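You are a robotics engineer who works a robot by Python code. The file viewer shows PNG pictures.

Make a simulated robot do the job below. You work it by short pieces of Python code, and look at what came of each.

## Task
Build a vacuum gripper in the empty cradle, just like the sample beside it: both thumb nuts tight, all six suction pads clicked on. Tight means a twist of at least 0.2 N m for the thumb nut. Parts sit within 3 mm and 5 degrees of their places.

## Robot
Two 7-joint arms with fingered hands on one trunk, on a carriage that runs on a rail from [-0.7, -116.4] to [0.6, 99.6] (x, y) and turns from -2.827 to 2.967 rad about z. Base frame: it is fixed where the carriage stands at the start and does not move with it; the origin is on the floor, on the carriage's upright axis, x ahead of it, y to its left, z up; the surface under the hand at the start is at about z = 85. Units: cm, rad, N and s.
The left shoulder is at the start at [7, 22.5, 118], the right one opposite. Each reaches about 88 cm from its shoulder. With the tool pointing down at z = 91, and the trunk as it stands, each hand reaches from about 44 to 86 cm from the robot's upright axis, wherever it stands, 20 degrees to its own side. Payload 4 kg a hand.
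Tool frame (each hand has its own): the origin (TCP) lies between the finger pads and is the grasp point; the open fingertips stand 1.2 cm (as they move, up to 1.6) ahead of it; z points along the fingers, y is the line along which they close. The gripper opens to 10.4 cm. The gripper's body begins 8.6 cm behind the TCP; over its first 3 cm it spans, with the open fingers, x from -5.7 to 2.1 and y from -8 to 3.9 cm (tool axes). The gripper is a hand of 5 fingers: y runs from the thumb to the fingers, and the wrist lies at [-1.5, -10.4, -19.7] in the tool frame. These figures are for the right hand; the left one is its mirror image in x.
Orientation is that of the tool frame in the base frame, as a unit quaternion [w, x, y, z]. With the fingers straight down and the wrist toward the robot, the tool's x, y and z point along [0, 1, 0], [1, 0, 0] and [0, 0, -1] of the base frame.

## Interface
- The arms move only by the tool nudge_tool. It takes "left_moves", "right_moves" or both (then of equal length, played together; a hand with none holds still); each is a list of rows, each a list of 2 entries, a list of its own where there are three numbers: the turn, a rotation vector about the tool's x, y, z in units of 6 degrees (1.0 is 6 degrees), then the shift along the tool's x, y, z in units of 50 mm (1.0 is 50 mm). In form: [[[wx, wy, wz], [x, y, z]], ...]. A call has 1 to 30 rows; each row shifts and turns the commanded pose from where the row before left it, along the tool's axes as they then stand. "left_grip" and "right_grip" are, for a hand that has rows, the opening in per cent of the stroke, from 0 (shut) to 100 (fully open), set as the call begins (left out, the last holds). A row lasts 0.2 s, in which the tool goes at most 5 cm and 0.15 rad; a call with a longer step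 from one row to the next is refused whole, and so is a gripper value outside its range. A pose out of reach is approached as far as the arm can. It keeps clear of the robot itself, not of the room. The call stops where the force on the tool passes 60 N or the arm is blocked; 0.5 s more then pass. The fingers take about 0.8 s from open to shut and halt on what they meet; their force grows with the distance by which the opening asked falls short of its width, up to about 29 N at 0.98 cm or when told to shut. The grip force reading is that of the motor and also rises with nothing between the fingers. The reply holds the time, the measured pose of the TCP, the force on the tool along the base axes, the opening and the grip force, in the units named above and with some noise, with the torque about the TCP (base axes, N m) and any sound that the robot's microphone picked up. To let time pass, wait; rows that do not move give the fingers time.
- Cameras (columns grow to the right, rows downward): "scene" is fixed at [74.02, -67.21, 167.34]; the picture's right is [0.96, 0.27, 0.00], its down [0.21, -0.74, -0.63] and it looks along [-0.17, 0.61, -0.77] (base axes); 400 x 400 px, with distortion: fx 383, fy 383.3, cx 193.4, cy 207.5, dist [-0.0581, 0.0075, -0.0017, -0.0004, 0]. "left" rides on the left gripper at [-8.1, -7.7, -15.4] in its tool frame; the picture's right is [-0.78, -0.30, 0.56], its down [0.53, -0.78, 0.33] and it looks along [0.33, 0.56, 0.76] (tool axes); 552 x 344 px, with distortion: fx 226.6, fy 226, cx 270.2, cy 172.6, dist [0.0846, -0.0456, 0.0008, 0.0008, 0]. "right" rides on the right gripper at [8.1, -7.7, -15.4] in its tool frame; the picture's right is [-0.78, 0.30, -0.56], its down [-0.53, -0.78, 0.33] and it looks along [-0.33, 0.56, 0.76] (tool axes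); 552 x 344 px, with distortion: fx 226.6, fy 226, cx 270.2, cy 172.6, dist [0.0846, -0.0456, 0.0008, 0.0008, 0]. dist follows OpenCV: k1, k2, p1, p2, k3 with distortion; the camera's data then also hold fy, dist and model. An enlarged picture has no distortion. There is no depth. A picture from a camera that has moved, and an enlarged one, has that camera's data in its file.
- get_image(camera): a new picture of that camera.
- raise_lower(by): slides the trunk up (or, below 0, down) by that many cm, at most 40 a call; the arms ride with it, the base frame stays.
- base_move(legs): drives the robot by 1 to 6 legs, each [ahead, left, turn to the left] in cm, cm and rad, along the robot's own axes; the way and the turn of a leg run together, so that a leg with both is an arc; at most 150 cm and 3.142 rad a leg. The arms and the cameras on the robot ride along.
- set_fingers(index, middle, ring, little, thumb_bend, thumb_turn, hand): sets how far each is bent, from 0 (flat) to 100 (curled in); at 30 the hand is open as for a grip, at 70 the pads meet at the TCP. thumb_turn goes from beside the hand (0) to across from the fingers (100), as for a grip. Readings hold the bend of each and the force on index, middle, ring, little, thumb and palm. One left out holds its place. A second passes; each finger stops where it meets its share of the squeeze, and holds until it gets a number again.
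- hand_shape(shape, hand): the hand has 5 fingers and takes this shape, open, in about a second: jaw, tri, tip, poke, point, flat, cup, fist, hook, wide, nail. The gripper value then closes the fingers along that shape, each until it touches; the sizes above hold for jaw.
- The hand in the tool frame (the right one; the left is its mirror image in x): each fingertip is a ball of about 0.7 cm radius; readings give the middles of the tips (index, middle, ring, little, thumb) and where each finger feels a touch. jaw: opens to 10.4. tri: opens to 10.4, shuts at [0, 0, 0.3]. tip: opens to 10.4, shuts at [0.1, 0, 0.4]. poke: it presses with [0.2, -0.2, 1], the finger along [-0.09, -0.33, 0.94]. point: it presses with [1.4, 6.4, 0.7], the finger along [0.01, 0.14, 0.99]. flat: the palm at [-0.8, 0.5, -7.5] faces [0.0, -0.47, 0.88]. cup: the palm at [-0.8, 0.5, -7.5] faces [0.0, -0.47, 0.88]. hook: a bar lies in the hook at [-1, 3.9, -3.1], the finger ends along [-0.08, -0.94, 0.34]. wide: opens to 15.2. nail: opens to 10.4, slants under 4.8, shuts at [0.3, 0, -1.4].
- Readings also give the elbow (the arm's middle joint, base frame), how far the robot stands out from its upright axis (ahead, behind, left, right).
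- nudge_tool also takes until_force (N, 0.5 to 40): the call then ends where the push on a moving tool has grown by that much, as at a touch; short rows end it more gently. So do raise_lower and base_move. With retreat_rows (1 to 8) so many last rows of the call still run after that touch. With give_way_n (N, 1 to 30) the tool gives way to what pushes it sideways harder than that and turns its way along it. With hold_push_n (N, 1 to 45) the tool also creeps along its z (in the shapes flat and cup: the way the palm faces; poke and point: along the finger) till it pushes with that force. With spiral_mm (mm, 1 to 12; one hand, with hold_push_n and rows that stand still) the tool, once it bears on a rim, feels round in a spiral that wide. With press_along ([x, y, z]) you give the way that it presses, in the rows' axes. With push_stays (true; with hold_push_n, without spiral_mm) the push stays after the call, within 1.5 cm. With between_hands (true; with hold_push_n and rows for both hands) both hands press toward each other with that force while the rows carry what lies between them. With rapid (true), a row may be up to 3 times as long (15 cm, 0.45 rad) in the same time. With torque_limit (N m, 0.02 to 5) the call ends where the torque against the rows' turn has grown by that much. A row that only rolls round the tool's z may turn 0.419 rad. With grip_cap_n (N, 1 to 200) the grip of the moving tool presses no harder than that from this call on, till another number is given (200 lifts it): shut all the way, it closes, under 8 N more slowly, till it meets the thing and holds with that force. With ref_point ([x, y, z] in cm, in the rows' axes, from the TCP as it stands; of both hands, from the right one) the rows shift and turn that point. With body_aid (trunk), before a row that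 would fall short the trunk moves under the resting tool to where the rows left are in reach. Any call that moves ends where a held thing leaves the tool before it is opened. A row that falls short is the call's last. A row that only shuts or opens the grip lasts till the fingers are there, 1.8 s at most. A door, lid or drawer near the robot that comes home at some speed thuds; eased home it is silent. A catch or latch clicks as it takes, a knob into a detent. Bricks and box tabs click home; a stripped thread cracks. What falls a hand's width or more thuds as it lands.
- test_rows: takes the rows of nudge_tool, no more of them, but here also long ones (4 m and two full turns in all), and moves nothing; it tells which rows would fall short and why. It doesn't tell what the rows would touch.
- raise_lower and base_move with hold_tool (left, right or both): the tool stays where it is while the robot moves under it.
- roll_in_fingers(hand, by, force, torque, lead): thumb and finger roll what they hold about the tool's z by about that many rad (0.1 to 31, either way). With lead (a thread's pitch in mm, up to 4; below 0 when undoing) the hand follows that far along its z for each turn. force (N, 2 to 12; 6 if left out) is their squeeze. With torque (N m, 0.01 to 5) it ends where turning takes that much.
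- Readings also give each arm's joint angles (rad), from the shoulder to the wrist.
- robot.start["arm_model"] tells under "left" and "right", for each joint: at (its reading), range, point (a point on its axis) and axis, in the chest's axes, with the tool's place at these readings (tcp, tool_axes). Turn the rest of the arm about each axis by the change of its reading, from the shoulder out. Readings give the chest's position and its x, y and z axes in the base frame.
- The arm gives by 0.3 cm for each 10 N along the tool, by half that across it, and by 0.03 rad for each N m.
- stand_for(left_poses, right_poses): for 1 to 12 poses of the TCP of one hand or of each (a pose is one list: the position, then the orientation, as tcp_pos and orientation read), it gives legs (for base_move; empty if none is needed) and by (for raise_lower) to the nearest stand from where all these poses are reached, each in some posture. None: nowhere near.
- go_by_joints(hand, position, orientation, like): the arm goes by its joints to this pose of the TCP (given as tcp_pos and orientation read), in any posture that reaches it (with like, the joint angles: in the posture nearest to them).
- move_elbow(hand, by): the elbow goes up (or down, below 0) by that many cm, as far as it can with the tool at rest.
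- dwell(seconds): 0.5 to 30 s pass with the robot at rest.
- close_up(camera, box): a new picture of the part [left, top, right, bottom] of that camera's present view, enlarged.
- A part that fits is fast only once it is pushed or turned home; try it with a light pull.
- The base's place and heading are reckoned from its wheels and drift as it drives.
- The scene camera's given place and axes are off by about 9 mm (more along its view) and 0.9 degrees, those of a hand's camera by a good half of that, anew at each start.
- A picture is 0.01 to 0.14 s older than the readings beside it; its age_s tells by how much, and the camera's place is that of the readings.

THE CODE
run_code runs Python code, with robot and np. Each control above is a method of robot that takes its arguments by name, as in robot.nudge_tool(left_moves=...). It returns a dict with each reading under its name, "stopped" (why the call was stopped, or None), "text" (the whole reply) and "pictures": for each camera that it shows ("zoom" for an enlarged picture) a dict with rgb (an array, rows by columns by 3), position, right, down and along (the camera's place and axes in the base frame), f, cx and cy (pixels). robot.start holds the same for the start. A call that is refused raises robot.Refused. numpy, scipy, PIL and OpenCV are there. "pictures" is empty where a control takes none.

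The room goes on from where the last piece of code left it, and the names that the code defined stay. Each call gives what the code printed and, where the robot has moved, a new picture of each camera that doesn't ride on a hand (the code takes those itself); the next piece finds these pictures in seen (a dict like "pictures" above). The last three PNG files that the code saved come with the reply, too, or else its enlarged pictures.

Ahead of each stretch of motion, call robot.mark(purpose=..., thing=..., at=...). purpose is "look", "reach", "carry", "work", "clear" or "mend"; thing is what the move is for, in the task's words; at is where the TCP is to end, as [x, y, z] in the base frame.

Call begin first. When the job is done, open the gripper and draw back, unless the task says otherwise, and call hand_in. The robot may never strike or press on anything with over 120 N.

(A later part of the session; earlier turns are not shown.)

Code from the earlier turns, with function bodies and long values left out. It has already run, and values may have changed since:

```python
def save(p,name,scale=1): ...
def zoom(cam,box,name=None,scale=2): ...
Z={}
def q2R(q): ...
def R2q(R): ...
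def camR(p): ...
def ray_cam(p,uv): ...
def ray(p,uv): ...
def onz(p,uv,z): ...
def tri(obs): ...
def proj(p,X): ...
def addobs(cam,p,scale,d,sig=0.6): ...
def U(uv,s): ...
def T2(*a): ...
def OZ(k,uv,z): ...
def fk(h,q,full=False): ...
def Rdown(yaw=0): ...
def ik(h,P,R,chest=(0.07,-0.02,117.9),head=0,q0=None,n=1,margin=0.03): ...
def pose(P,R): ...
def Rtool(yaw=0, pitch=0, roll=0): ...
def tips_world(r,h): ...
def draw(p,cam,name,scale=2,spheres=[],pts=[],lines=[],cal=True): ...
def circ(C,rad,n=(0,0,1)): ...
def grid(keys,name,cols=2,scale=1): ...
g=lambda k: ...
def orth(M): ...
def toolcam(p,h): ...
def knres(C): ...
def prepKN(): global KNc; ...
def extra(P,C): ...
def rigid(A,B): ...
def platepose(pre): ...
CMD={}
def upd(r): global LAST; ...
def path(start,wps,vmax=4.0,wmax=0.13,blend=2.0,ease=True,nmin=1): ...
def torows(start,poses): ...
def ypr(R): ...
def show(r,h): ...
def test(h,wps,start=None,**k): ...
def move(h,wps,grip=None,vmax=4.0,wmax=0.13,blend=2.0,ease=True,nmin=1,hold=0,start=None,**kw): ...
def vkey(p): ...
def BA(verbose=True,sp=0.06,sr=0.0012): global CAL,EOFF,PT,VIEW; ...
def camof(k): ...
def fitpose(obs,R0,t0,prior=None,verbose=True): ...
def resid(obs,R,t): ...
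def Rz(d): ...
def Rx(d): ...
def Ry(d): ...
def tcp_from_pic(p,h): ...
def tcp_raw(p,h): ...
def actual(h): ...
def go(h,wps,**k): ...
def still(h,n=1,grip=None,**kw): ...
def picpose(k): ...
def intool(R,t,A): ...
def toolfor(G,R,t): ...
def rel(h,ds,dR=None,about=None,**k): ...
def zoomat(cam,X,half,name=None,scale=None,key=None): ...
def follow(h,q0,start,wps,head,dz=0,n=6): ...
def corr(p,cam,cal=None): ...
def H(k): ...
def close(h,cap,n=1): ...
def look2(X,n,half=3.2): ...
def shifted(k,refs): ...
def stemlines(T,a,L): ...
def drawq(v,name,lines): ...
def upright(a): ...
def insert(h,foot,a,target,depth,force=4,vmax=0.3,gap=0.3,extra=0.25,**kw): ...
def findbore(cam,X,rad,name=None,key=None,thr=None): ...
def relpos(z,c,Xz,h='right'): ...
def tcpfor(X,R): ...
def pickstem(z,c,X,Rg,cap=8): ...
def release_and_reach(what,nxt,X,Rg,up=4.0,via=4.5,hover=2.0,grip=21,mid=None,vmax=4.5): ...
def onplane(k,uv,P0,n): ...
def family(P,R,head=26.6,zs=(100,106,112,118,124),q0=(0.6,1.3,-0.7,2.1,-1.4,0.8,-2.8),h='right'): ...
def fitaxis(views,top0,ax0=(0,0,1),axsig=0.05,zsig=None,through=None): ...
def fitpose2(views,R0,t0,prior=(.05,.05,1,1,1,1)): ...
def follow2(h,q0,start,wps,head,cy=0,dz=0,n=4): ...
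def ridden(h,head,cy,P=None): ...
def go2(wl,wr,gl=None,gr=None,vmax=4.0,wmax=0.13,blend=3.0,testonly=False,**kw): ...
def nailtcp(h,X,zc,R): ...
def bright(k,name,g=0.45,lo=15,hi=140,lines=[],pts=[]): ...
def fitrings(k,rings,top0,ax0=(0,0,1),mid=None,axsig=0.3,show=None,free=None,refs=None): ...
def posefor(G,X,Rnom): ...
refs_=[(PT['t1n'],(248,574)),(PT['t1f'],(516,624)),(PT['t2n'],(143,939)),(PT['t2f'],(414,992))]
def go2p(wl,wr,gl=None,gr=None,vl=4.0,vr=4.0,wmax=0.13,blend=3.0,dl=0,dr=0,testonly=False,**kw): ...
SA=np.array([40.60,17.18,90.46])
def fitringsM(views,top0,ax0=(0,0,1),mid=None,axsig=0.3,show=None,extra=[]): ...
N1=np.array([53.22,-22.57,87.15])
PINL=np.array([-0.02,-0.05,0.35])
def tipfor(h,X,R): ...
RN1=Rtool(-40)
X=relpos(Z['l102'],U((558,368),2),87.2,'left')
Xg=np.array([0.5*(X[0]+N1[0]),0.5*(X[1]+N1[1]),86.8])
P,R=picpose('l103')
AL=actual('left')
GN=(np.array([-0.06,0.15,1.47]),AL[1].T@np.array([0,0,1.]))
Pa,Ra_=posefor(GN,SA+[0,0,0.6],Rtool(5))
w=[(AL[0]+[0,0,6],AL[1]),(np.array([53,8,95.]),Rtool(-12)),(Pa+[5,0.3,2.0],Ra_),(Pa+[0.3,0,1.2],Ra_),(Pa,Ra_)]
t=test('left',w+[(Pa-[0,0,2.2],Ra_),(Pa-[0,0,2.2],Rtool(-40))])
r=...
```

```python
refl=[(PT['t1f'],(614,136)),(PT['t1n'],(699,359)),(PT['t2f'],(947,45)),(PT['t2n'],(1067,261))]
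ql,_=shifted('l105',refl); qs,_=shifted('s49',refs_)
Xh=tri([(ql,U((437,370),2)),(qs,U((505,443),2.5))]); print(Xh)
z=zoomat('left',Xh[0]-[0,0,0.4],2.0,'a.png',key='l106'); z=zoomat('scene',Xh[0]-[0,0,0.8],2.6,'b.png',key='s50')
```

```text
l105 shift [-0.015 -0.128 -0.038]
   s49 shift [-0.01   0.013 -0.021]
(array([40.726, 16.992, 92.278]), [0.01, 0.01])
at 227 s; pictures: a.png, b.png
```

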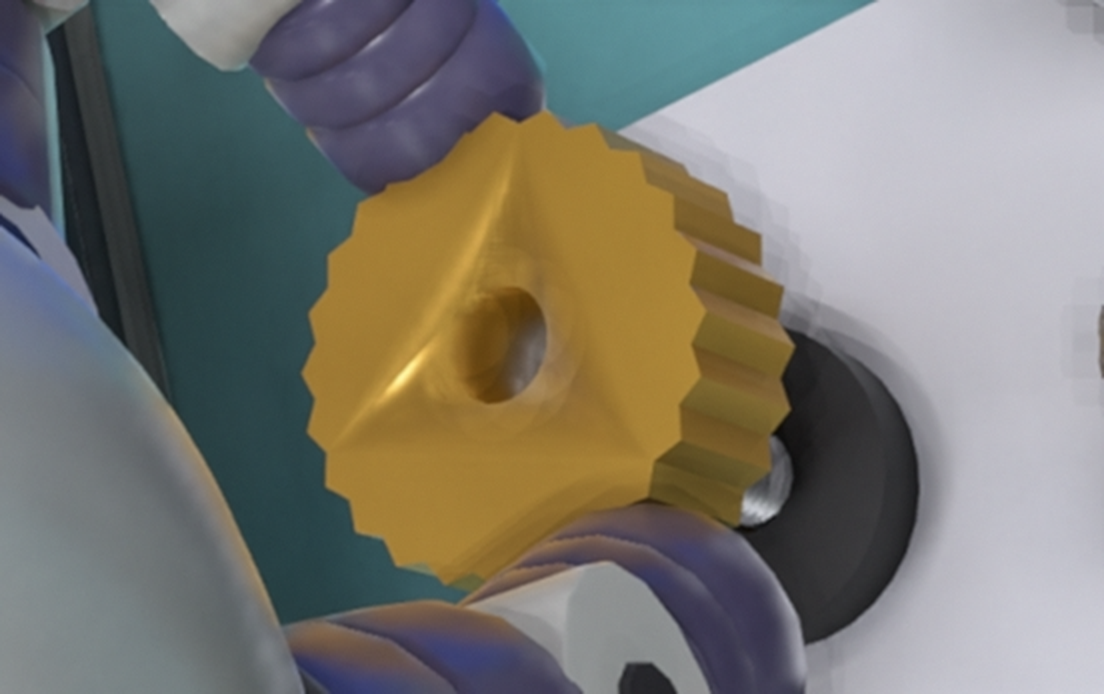

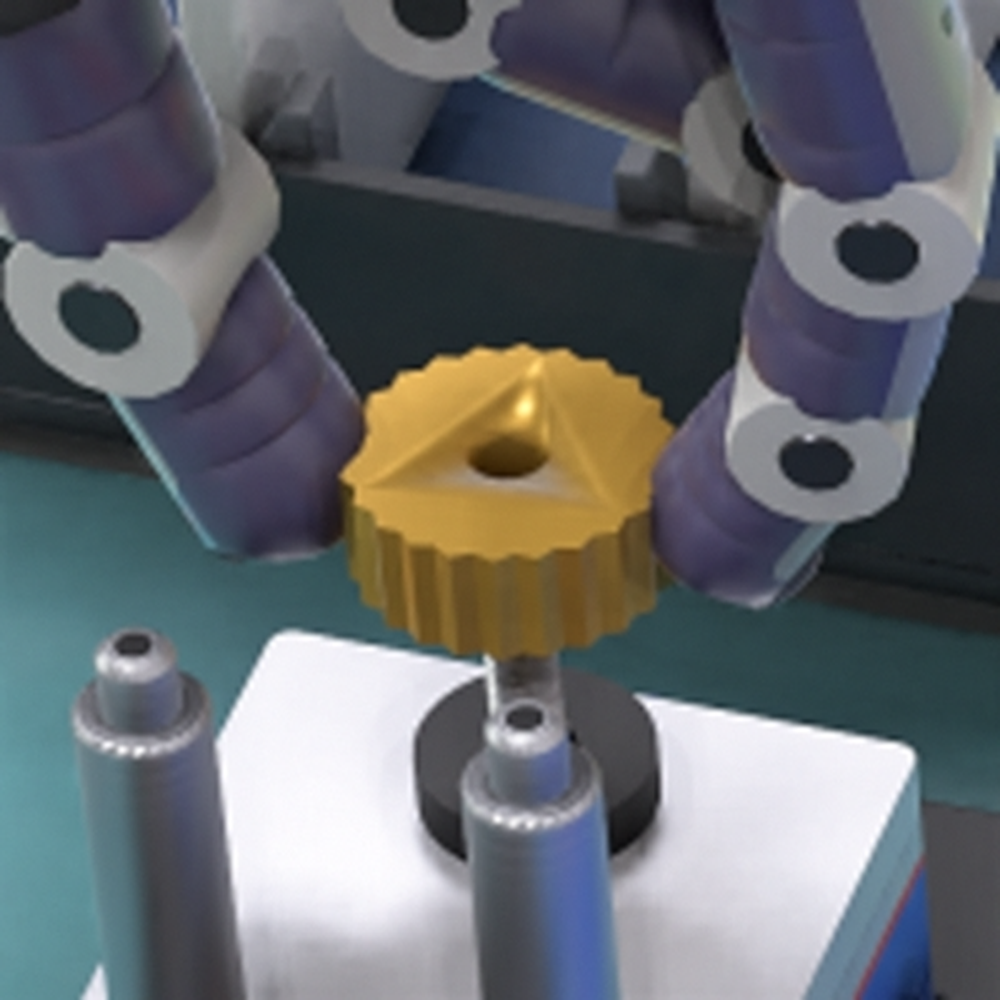

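```python
vl=('l106',[(Xh[0],(500,344))],[(1.35,0,[(497,112),(546,110),(597,125),(640,153),(674,196),(696,249),(705,310),(699,373),(303,373),(308,316),(328,254),(307,430),(326,483),(355,531),(395,566),(445,585)]),(1.35,0.93,[(728,193),(762,235),(784,287),(795,346),(790,410),(770,470)])],2.5)
vs=('s50',[(PT['t1n'],(133,644)),(PT['t1f'],(523,716))],[(1.35,0,[(342,477),(356,507),(381,532),(497,560),(545,557),(590,543),(625,522),(366,398),(397,376),(436,357),(480,346),(525,343),(567,349),(605,361),(638,380),(662,402)]),(1.35,0.93,[(352,575),(385,618),(420,642),(465,655),(510,658),(555,652),(598,638),(635,615)])],2.5)
T,a=fitringsM([vl,vs],Xh[0],axsig=0.2,show=True,extra=[circ(SA-[0,0,d],0.3) for d in (0.1,1.4)])
print('foot',T-1.45*a,SA)
```

```text
l106 shift [-0.01  -0.104 -0.058]
   s50 shift [-0.011 -0.016 -0.005]
top [40.728 17.007 92.275] axis [-0.008  0.025  1.   ] tilt 1.5 res [ 0.1  0.  -0.4 -0.2 -0.5 -0.9 -1.4 -2.1  0.3  0.9  1.   0.6 -0.2  0.2  0.2 -0.7  0.3  0.6  0.7  1.4  1.3  0.8 -0.7 -0.   0.9 -0.2  0.3 -0.3 -1.5
  0.3 -0.1  0.4  0.7  0.8  0.1 -0.3 -0.7 -0.5 -0.4 -0.2  1.5  1.9  1.8  1.2  0.4 -1.   0.1 -0.1]
foot [40.741 16.971 90.826] [40.6  17.18 90.46]
at 227 s; pictures: a.png, b.png
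```

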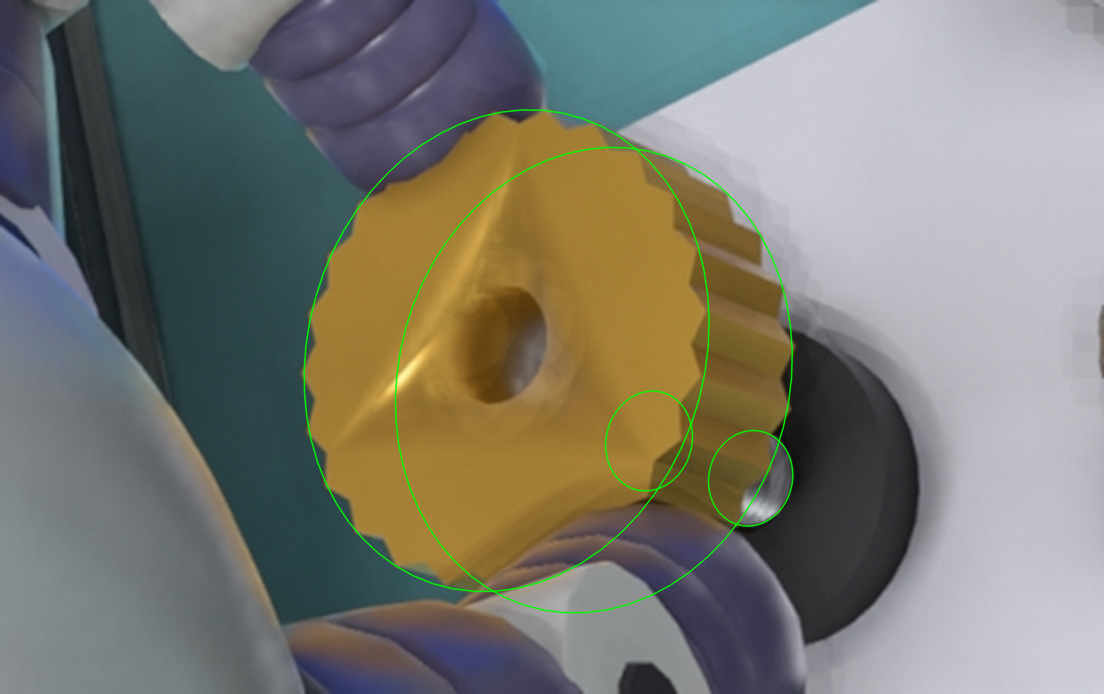

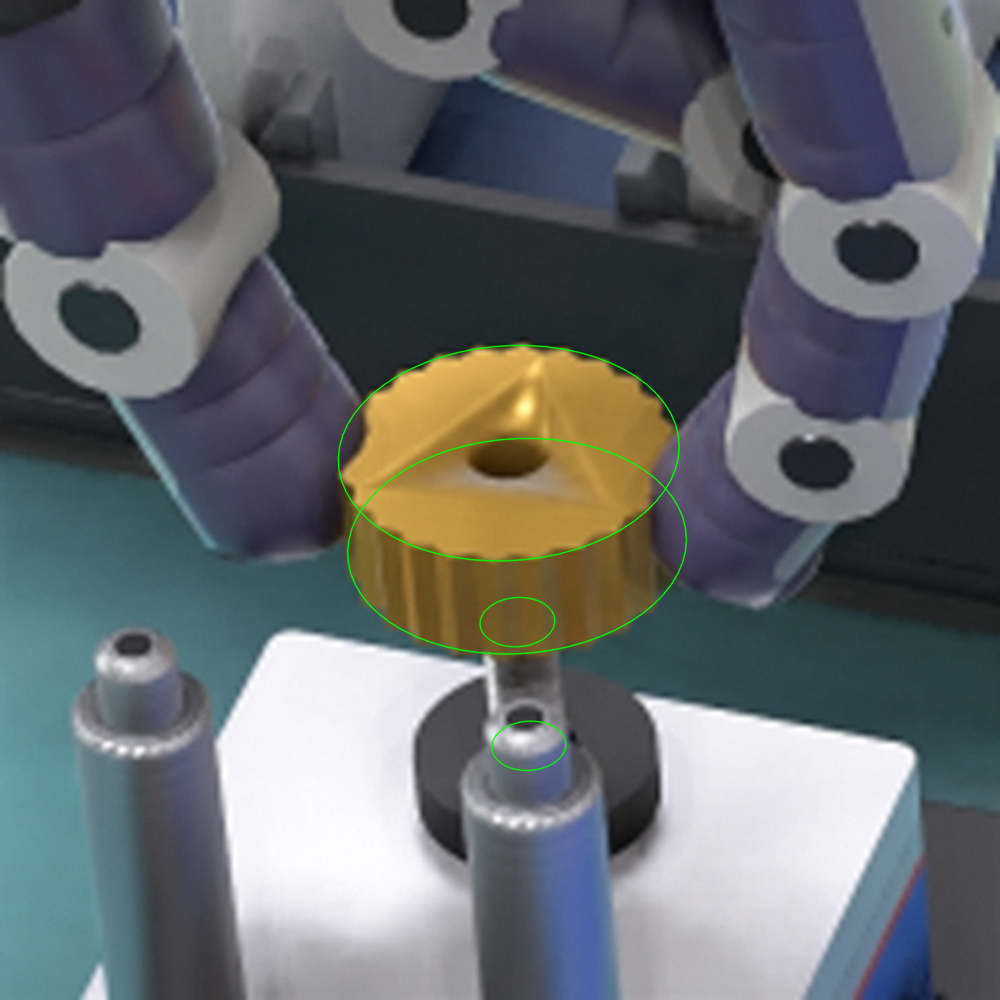

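```python
r=rel('left',[[-0.13,0.20,-0.05]],vmax=0.5,until_force=3)
z=zoomat('left',SA+[0,-1.5,0.8],5.0,'a.png',key='l107'); z=zoomat('scene',SA+[0,0,0.5],6,'b.png',key='s51')
```

```text
left t 227.7 stop None pos [40.37, 17.47, 92.38] ypr [ 4.8 -0.2 -0.4] F [-0.4, 0.0, -0.3] T [-0.01, -0.01, -0.03] w 2.43 gf 7.3 ff [7.0, 0.1, 0.1, 0.1, 7.0, 0.0]
   rows 1 err [-0.01  0.14 -0.01] [ 0.04 -0.01 -0.01]
at 228 s; pictures: scene, a.png, b.png
```

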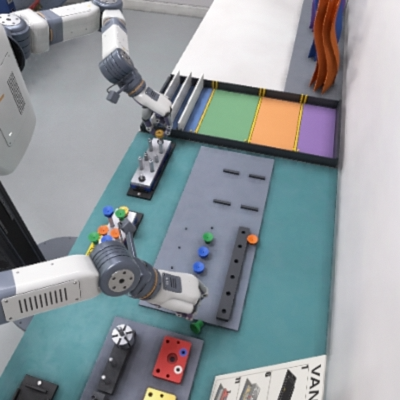

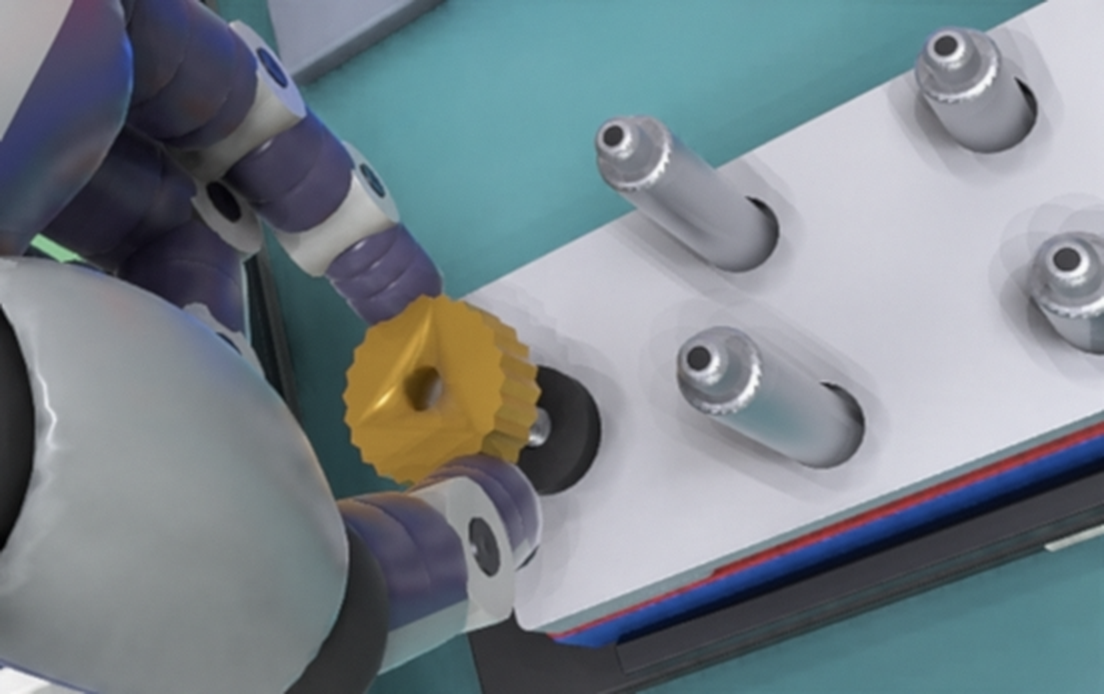

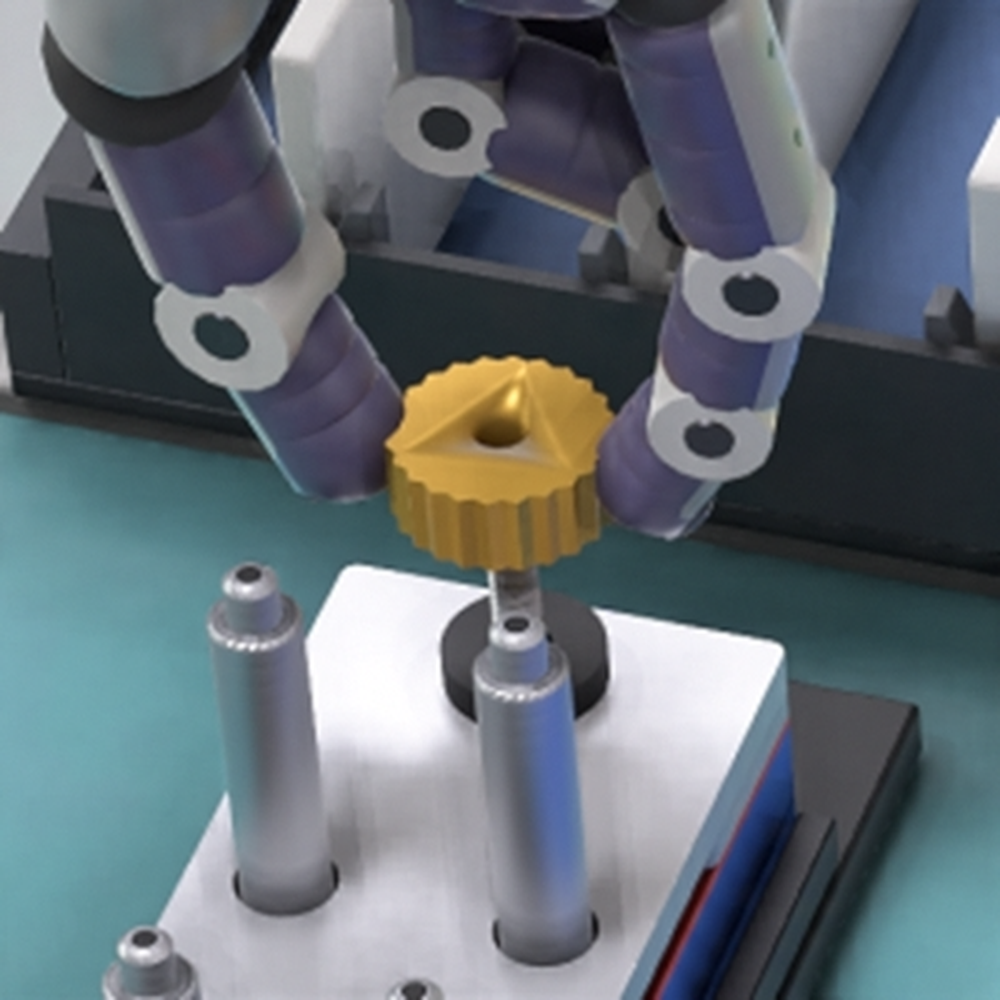

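```python
refl=[(PT['t1f'],(612,137)),(PT['t1n'],(699,358)),(PT['t2f'],(945,46)),(PT['t2n'],(1066,259))]
ql,_=shifted('l107',refl); qs,_=shifted('s51',refs_)
Xh2=tri([(ql,U((423,388),2)),(qs,U((499,430),2.5))]); foot=T-1.45*a+(Xh2[0]-Xh[0]); print(Xh2,'foot',foot,SA)
d=np.clip(SA+[0.01,0,0]-foot,-0.2,0.2); d[2]=0; print(d)
r=rel('left',[d+[0,0,-0.15],d+[0,0,-1.5]],vmax=0.2,blend=0.05,until_force=3)
print(r.get('left_touch'),r['text'][-400:])
z=zoomat('left',SA+[0,-1.5,0.8],5.0,'a.png',key='l108'); z=zoomat('scene',SA+[0,0,0.5],6,'b.png',key='s52')
```

```text
l107 shift [ 0.016 -0.192  0.041]
   s51 shift [-0.01   0.013 -0.021]
(array([40.582, 17.234, 92.261]), [0.0, 0.0]) foot [40.596 17.214 90.809] [40.6  17.18 90.46]
[ 0.014 -0.034  0.   ]
left t 230.1 stop None pos [40.47, 17.51, 90.79] ypr [ 4.8 -0.2 -0.4] F [0.0, -1.8, -0.1] T [-0.01, 0.0, -0.01] w 2.48 gf 8.3 ff [7.1, 0.1, 0.0, 0.0, 7.1, 0.0]
   rows 10 err [ 0.09  0.13 -0.09] [-0.02 -0.04 -0.02]
[[-0.15, 1.53, 0.31], None, None, None, [0.03, -1.22, 0.33]]  1.353, -2.161, 1.866, -1.874, 0.735, -2.62]
right_elbow: [28.58, -57.8, 119.88]
left joints allow a turn about the tool's z of: [4.189, -1.571]
trunk travel left (down, up): [-67.4, 26.6]
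robot x, y, heading: [-0.13, -7.97, 0.244]
stands out: [60.3, 44.7, 128.6, 129.5]
chest position: [-0.17, -8.05, 117.66]
chest axes: [[0.9699, 0.2436, 0.0001], [-0.2436, 0.9699, 0.0002], [-0.0001, -0.0002, 1.0]]
at 230 s; pictures: scene, a.png, b.png
```

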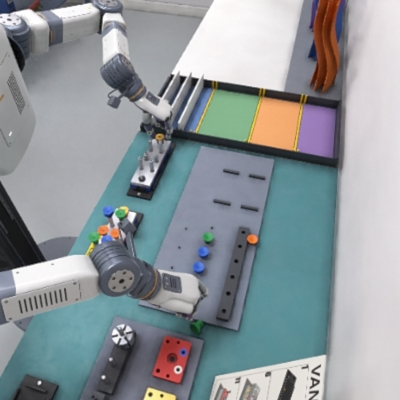

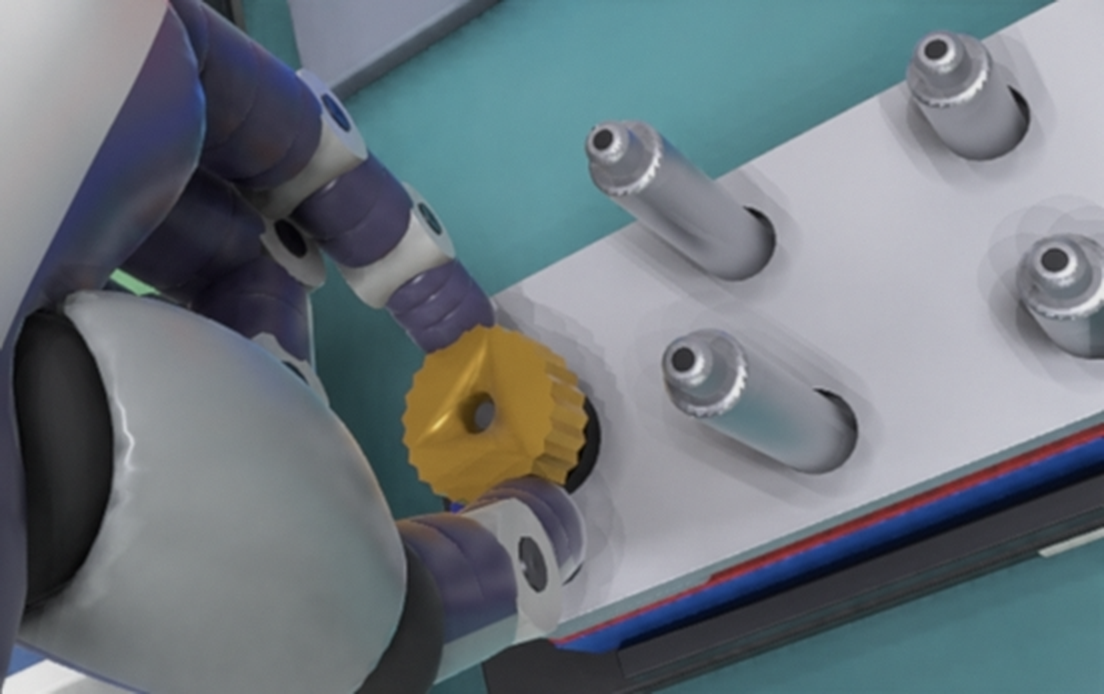

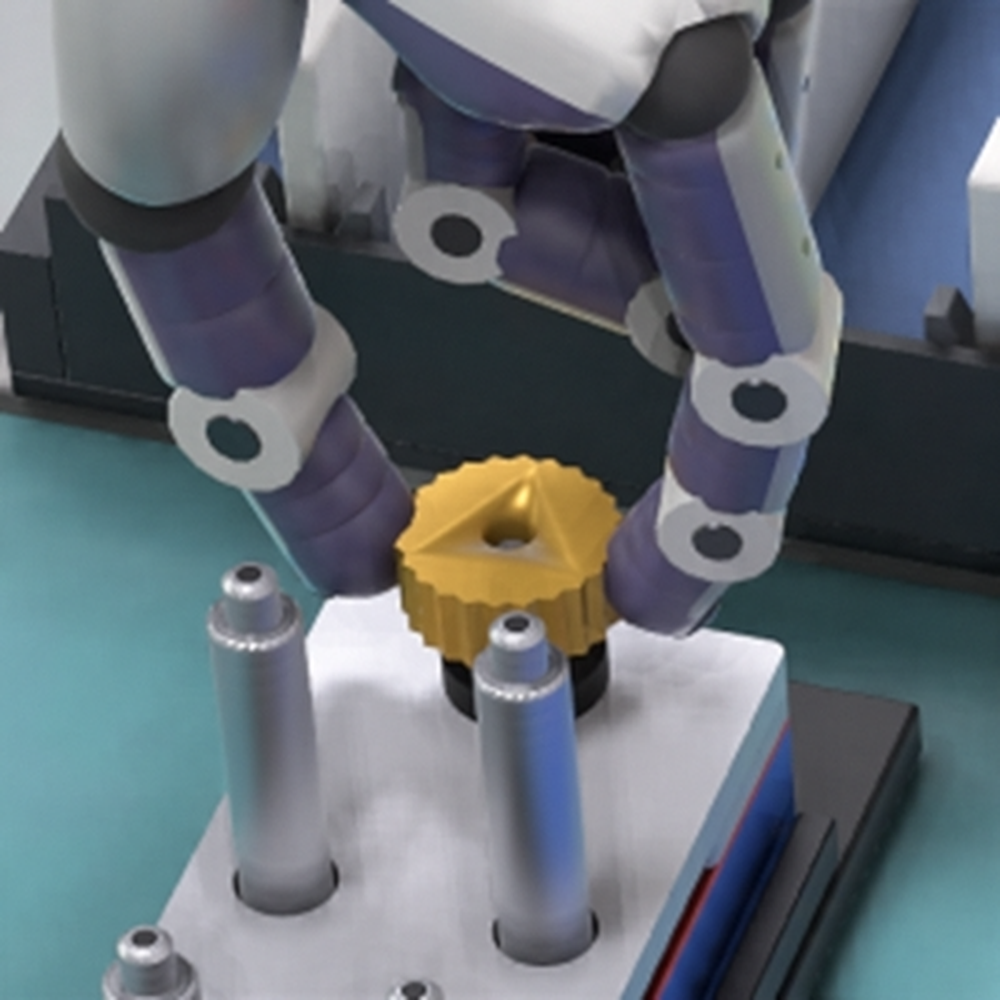

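```python
r=rel('left',[[0,-0.03,-0.5]],vmax=0.1,ease=False,until_force=2.5)
print(r.get('left_touch'),[l for l in r['text'].split('\n') if 'sound' in l or 'heard' in l or 'click' in l])
z=zoomat('left',SA+[0,-1.5,0.8],5.0,'a.png',key='l109'); z=zoomat('scene',SA+[0,0,0.5],6,'b.png',key='s53')
```

```text
left t 231.4 stop stopped in row 4 (left hand): the force on the tool changed by as much as was asked; the commanded pose now lies on the row's line, as far along as the tool got pos [40.47, 17.49, 90.76] ypr [ 4.8 -0.2 -0.4] F [0.6, 0.3, 1.7] T [-0.03, 0.05, 0.02] w 2.55 gf 7.9 ff [7.3, 0.0, 0.1, 0.0, 6.9, 0.0]
   rows 6 err [0.09 0.08 0.37] [ 0.02 -0.02 -0.04]
[[-0.04, 1.49, 0.38], None, None, None, [-0.04, -1.18, 0.25]] []
at 231 s; pictures: scene, a.png, b.png
```

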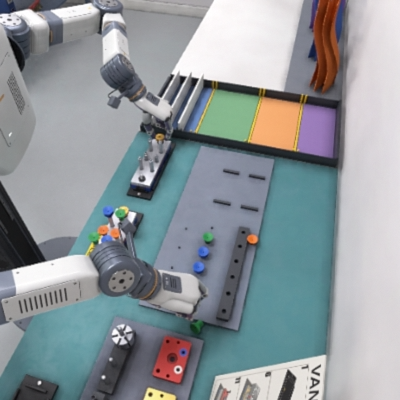

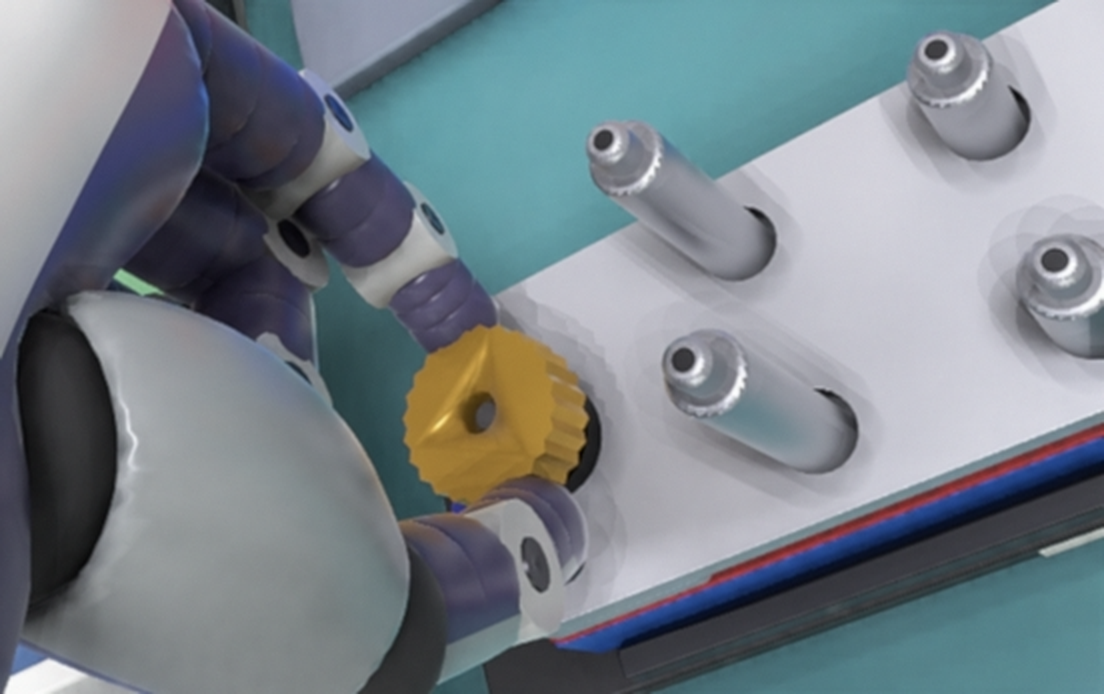

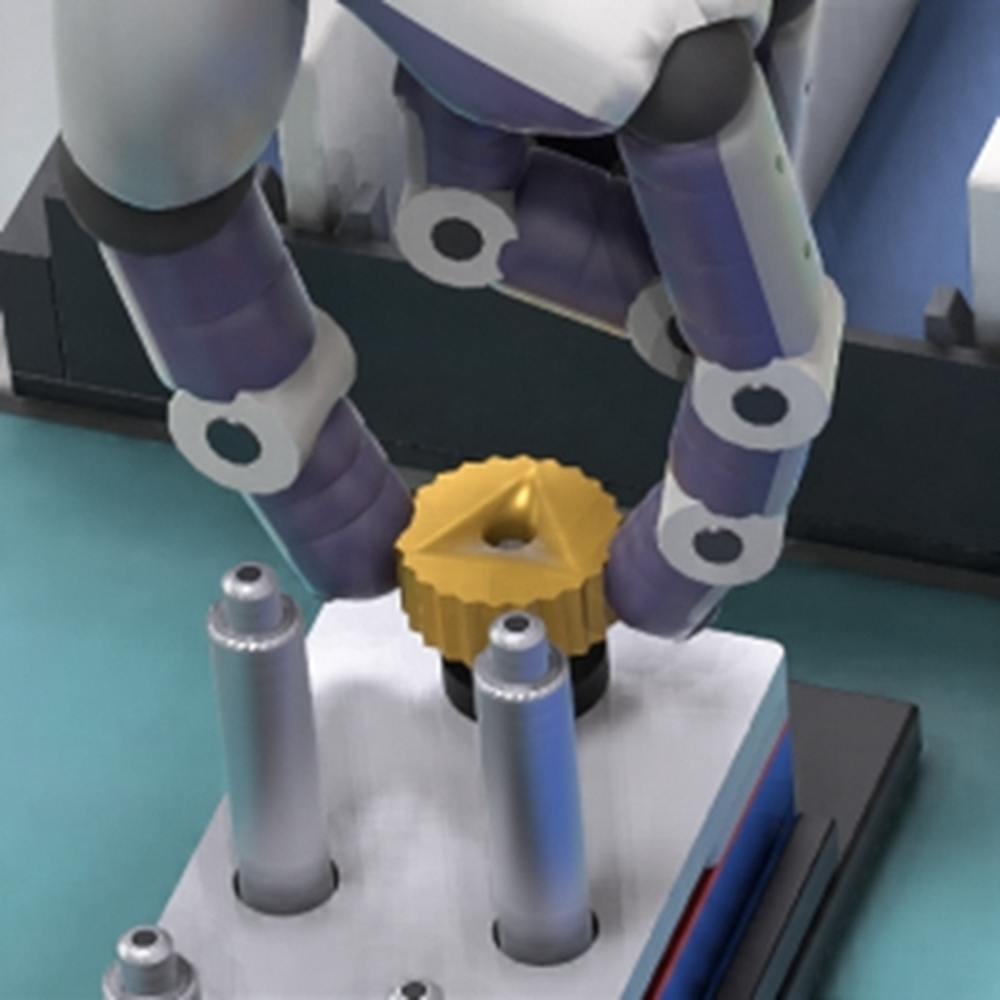

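```python
robot.mark(purpose="work",thing="thumb nut",at=[40.5,17.4,90.5])
r=robot.roll_in_fingers(hand='left',by=5.0,force=6,torque=0.27,lead=1.0); upd(r); show(r,'left'); CMD['left']=None
print(r['text'])
z=zoomat('left',SA+[0,-1.5,0.8],5.0,'a.png',key='l110'); z=zoomat('scene',SA+[0,0,0.5],6,'b.png',key='s54')
```

```text
left t 250.0 stop None pos [40.36, 17.38, 90.62] ypr [ 4.8 -0.1 -0.4] F [-0.9, -0.5, 0.3] T [0.02, -0.02, -0.04] w 3.35 gf 0.2 ff [0.1, 0.0, 0.0, 0.1, 0.0, 0.0]
time_s: 250.0
left_tcp_pos: [40.36, 17.38, 90.62]
left_orientation: [0.003, 0.677, 0.736, -0.002]
left_wrist_force: [-0.9, -0.5, 0.3]
left_ft_torque: [0.02, -0.02, -0.04]
left_width: 3.35
left_gripper_force: 0.2
left_shape: tip
left_bend: [57.0, 96.0, 98.0, 99.0, 57.0, 100.0]
left_finger forces: [0.1, 0.0, 0.0, 0.1, 0.0, 0.0]
left_fingertips: [[-0.01, 2.31, 0.47], [0.83, -0.32, -5.25], [2.49, -0.49, -5.92], [3.6, -0.57, -6.6], [-0.11, -2.23, 0.18]]
left_joint angles: [1.255, 0.955, -1.501, 2.337, 0.693, -1.346, 1.292]
left_elbow: [14.37, 46.2, 111.12]
right_tcp_pos: [61.99, -33.14, 92.19]
right_orientation: [-0.003, 0.56, 0.828, 0.0]
right_wrist_force: [0.2, 0.2, -0.6]
right_ft_torque: [-0.02, 0.02, -0.02]
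right_width: 2.7
right_gripper_force: 0.0
right_shape: nail
right_bend: [71.0, 93.0, 95.0, 96.0, 50.0, 100.0]
right_finger forces: [0.0, 0.1, 0.0, 0.0, 0.0, 0.0]
right_fingertips: [[0.22, 2.12, -1.4], [-0.9, -0.39, -4.66], [-2.48, -0.68, -5.59], [-3.69, -0.78, -6.24], [0.27, -2.18, -1.47]]
right_joint angles: [1.934, 1.353, -2.161, 1.866, -1.874, 0.735, -2.62]
right_elbow: [28.58, -57.8, 119.88]
trunk travel left (down, up): [-67.2, 26.8]
robot x, y, heading: [-0.13, -7.97, 0.244]
stands out: [60.3, 44.7, 128.6, 129.5]
chest position: [-0.16, -8.03, 117.66]
chest axes: [[0.9699, 0.2436, 0.0], [-0.2436, 0.9699, 0.0], [0.0, 0.0, 1.0]]
fingers rolled: 5.027
strokes: 9
at 250 s; pictures: scene, a.png, b.png
```

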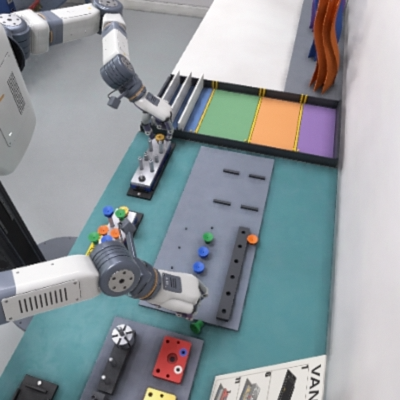

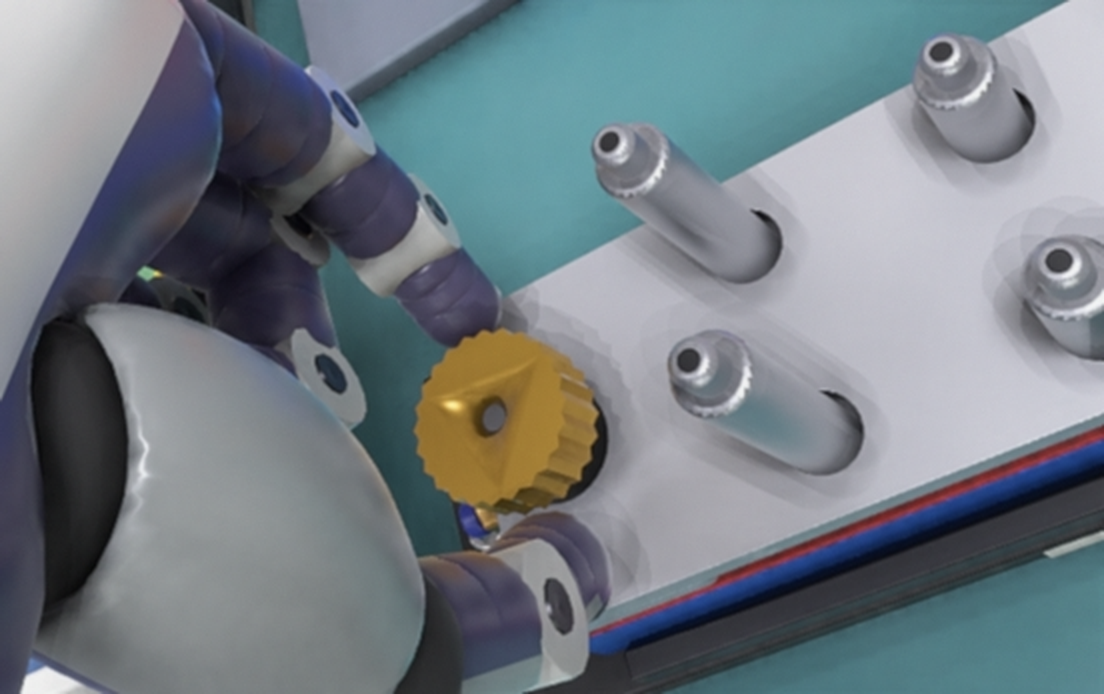

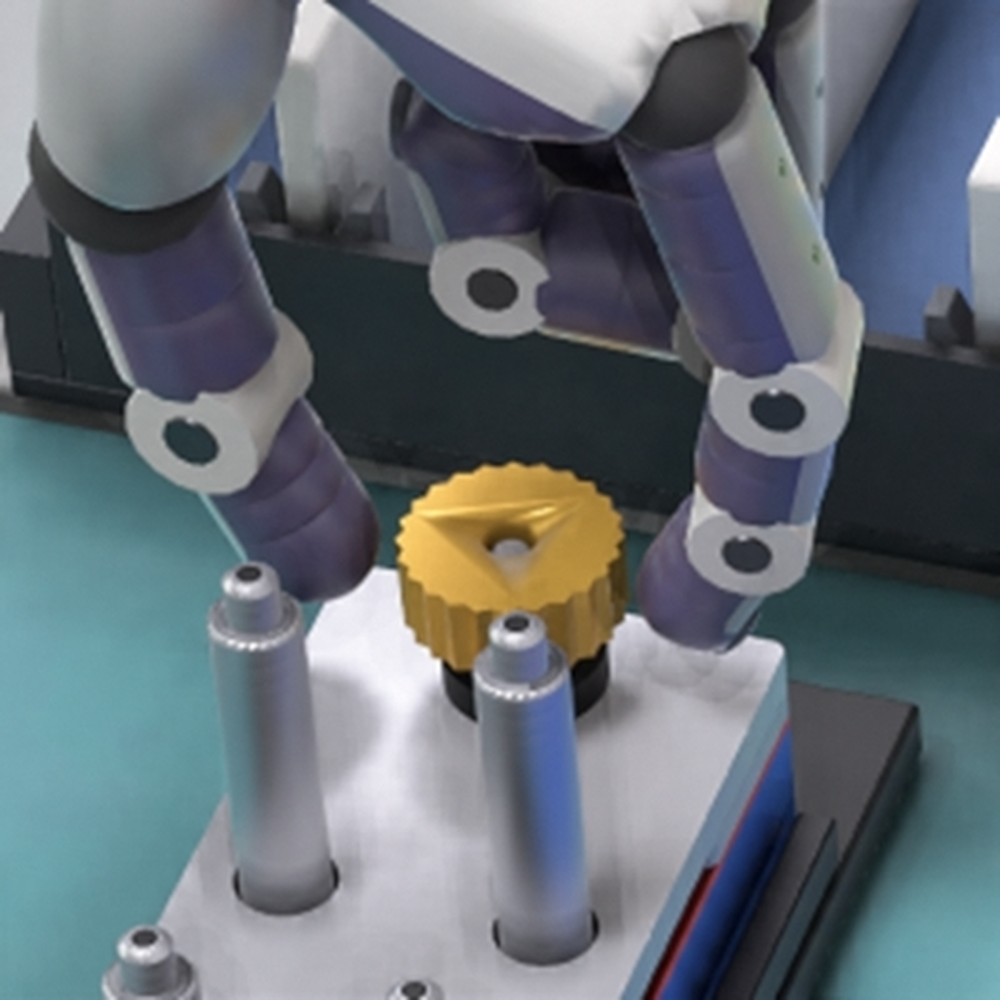

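```python
r=robot.roll_in_fingers(hand='left',by=16.0,force=6,torque=0.27,lead=1.0); upd(r); show(r,'left'); CMD['left']=None
print(r['text'][r['text'].find('chest axes'):]); print({k:v for k,v in r.items() if k not in ('text','pictures') and not k.startswith(('left_','right_'))})
z=zoomat('left',SA+[0,-1.5,0.8],5.0,'a.png',key='l111'); z=zoomat('scene',SA+[0,0,0.5],6,'b.png',key='s55')
```

```text
left t 352.6 stop it turns too hard, or the strokes slip, at about 0.25 N m pos [40.37, 17.76, 91.55] ypr [25.4 -0.6 -0.6] F [1.0, 0.4, -0.3] T [-0.02, -0.03, -0.03] w 4.38 gf 0.2 ff [0.1, 0.0, 0.0, 0.0, 0.0, 0.1]
chest axes: [[0.9699, 0.2436, 0.0], [-0.2436, 0.9699, 0.0001], [0.0, -0.0001, 1.0]]
fingers rolled: 15.83
strokes: 25
stopped: it turns too hard, or the strokes slip, at about 0.25 N m
{'stopped': 'it turns too hard, or the strokes slip, at about 0.25 N m', 'time_s': 352.6, 'trunk travel left (down, up)': [-67.2, 26.8], 'robot x, y, heading': [-0.13, -7.97, 0.244], 'stands out': [60.3, 44.7, 128.6, 129.5], 'chest position': [-0.09, -8.0, 117.85], 'chest axes': [[0.9699, 0.2436, 0.0], [-0.2436, 0.9699, 0.0001], [0.0, -0.0001, 1.0]], 'fingers rolled': 15.83, 'strokes': 25}
at 353 s; pictures: scene, a.png, b.png
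```

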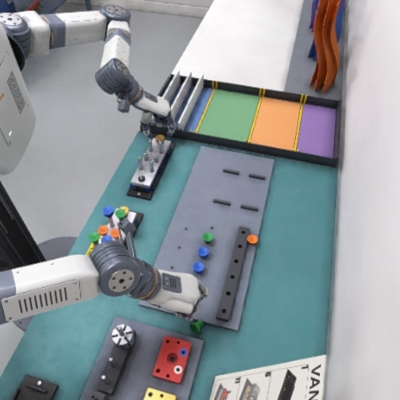

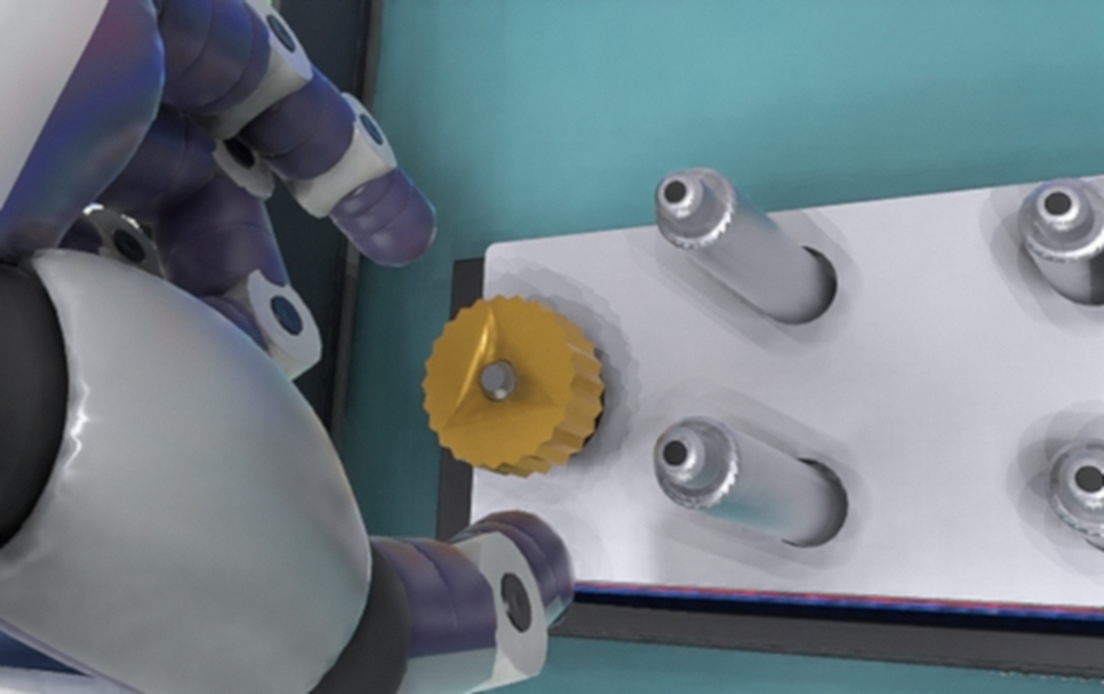

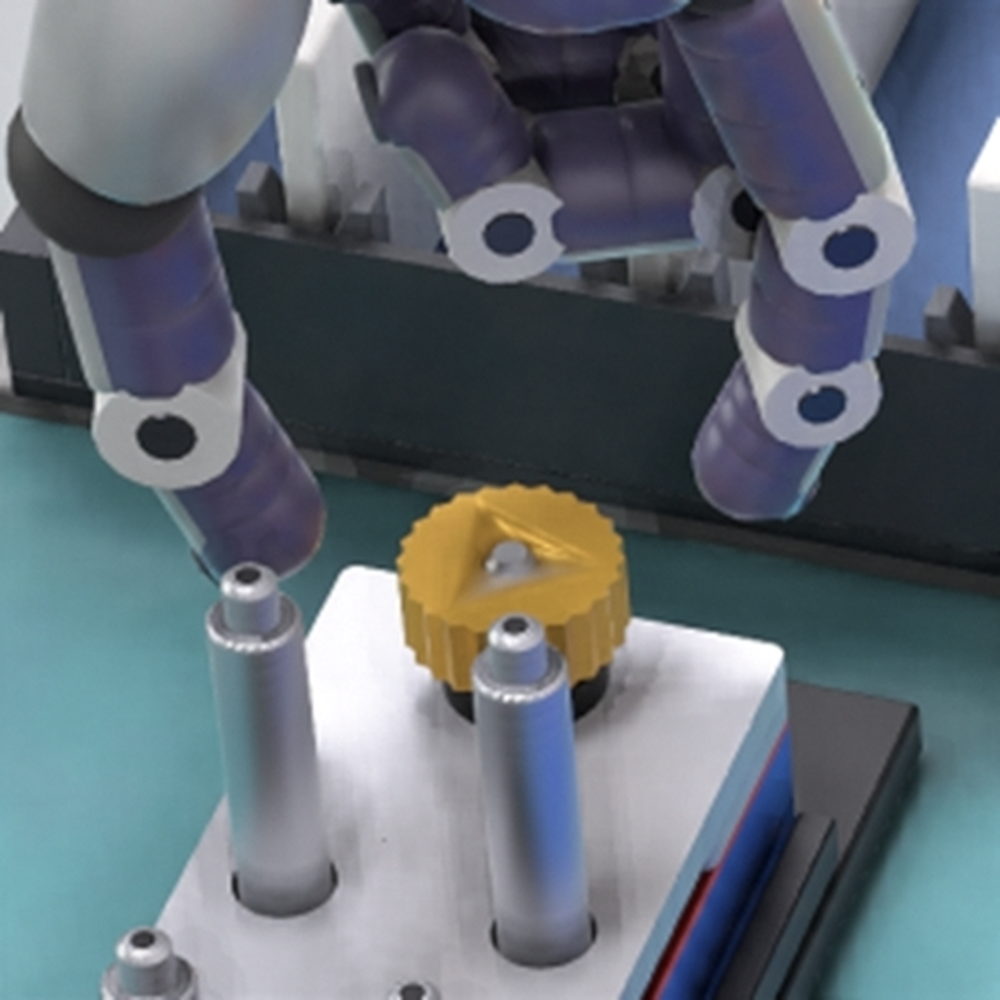

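```python
def truepose(k,refs):
    q,_=shifted(k,refs); P,R=picpose(k); return P+q['position']-corr(Z[k],camof(k))['position'],R
refl=[(PT['t1f'],(674,192)),(PT['t1n'],(674,454)),(PT['t2f'],(1057,204)),(PT['t2n'],(1089,479)),(SA,(495,379))]
Pt,Rt=truepose('l111',refl); print(Pt,ypr(Rt))
d=np.array([SA[0],SA[1],89.82])-(Pt+Rt@np.array([-0.03,0.0,0.3])); print(d)
r=rel('left',[[d[0],d[1],d[2]/2],d],vmax=0.6,grip=36,until_force=4)
r=close('left',22)
r=robot.dwell(seconds=0.5); upd(r); show(r,'left'); print({k:v for k,v in r.items() if 'mean' in k})
z=zoomat('left',SA+[0,0,-0.3],2.5,'a.png',key='l112')
```

```text
l111 shift [ 0.103 -0.137  0.117]
[40.46  17.484 91.608] [25.295 -0.712 -0.469]
[ 0.122 -0.276 -1.489]
left t 353.8 stop None pos [40.54, 17.31, 89.89] ypr [25.1 -0.1 -0.4] F [0.5, 0.4, 0.1] T [-0.01, 0.02, 0.02] w 3.74 gf 0.1 ff [0.0, 0.0, 0.1, 0.1, 0.1, 0.1]
   rows 4 err [ 0.06 -0.08 -0.13] [-0.18  0.5  -0.27]
left t 355.4 stop None pos [40.55, 17.27, 89.85] ypr [25.1 -0.1 -0.5] F [0.5, -1.6, 0.3] T [-0.02, 0.02, -0.07] w 1.98 gf 21.6 ff [21.5, 0.0, 0.0, 0.0, 21.4, 0.0]
   tips [[0.0, 1.73, 0.36], [0.88, -0.38, -5.26], [2.53, -0.7, -6.06], [3.6, -0.64, -6.72], [0.12, -1.78, 0.35]] touch [[0.19, 1.29, 0.42], None, None, None, [0.08, -1.27, 0.37]] mean [0.28, -0.21, -0.07]
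left t 355.9 stop None pos [40.55, 17.27, 89.85] ypr [25.1 -0.1 -0.5] F [0.2, -2.2, -0.1] T [-0.01, -0.05, -0.11] w 1.96 gf 21.3 ff [21.2, 0.1, 0.0, 0.0, 21.4, 0.1]
{'left_mean force': [0.03, -1.52, -0.02], 'right_mean force': [0.11, -0.26, -0.05]}
at 356 s; pictures: scene, a.png
```

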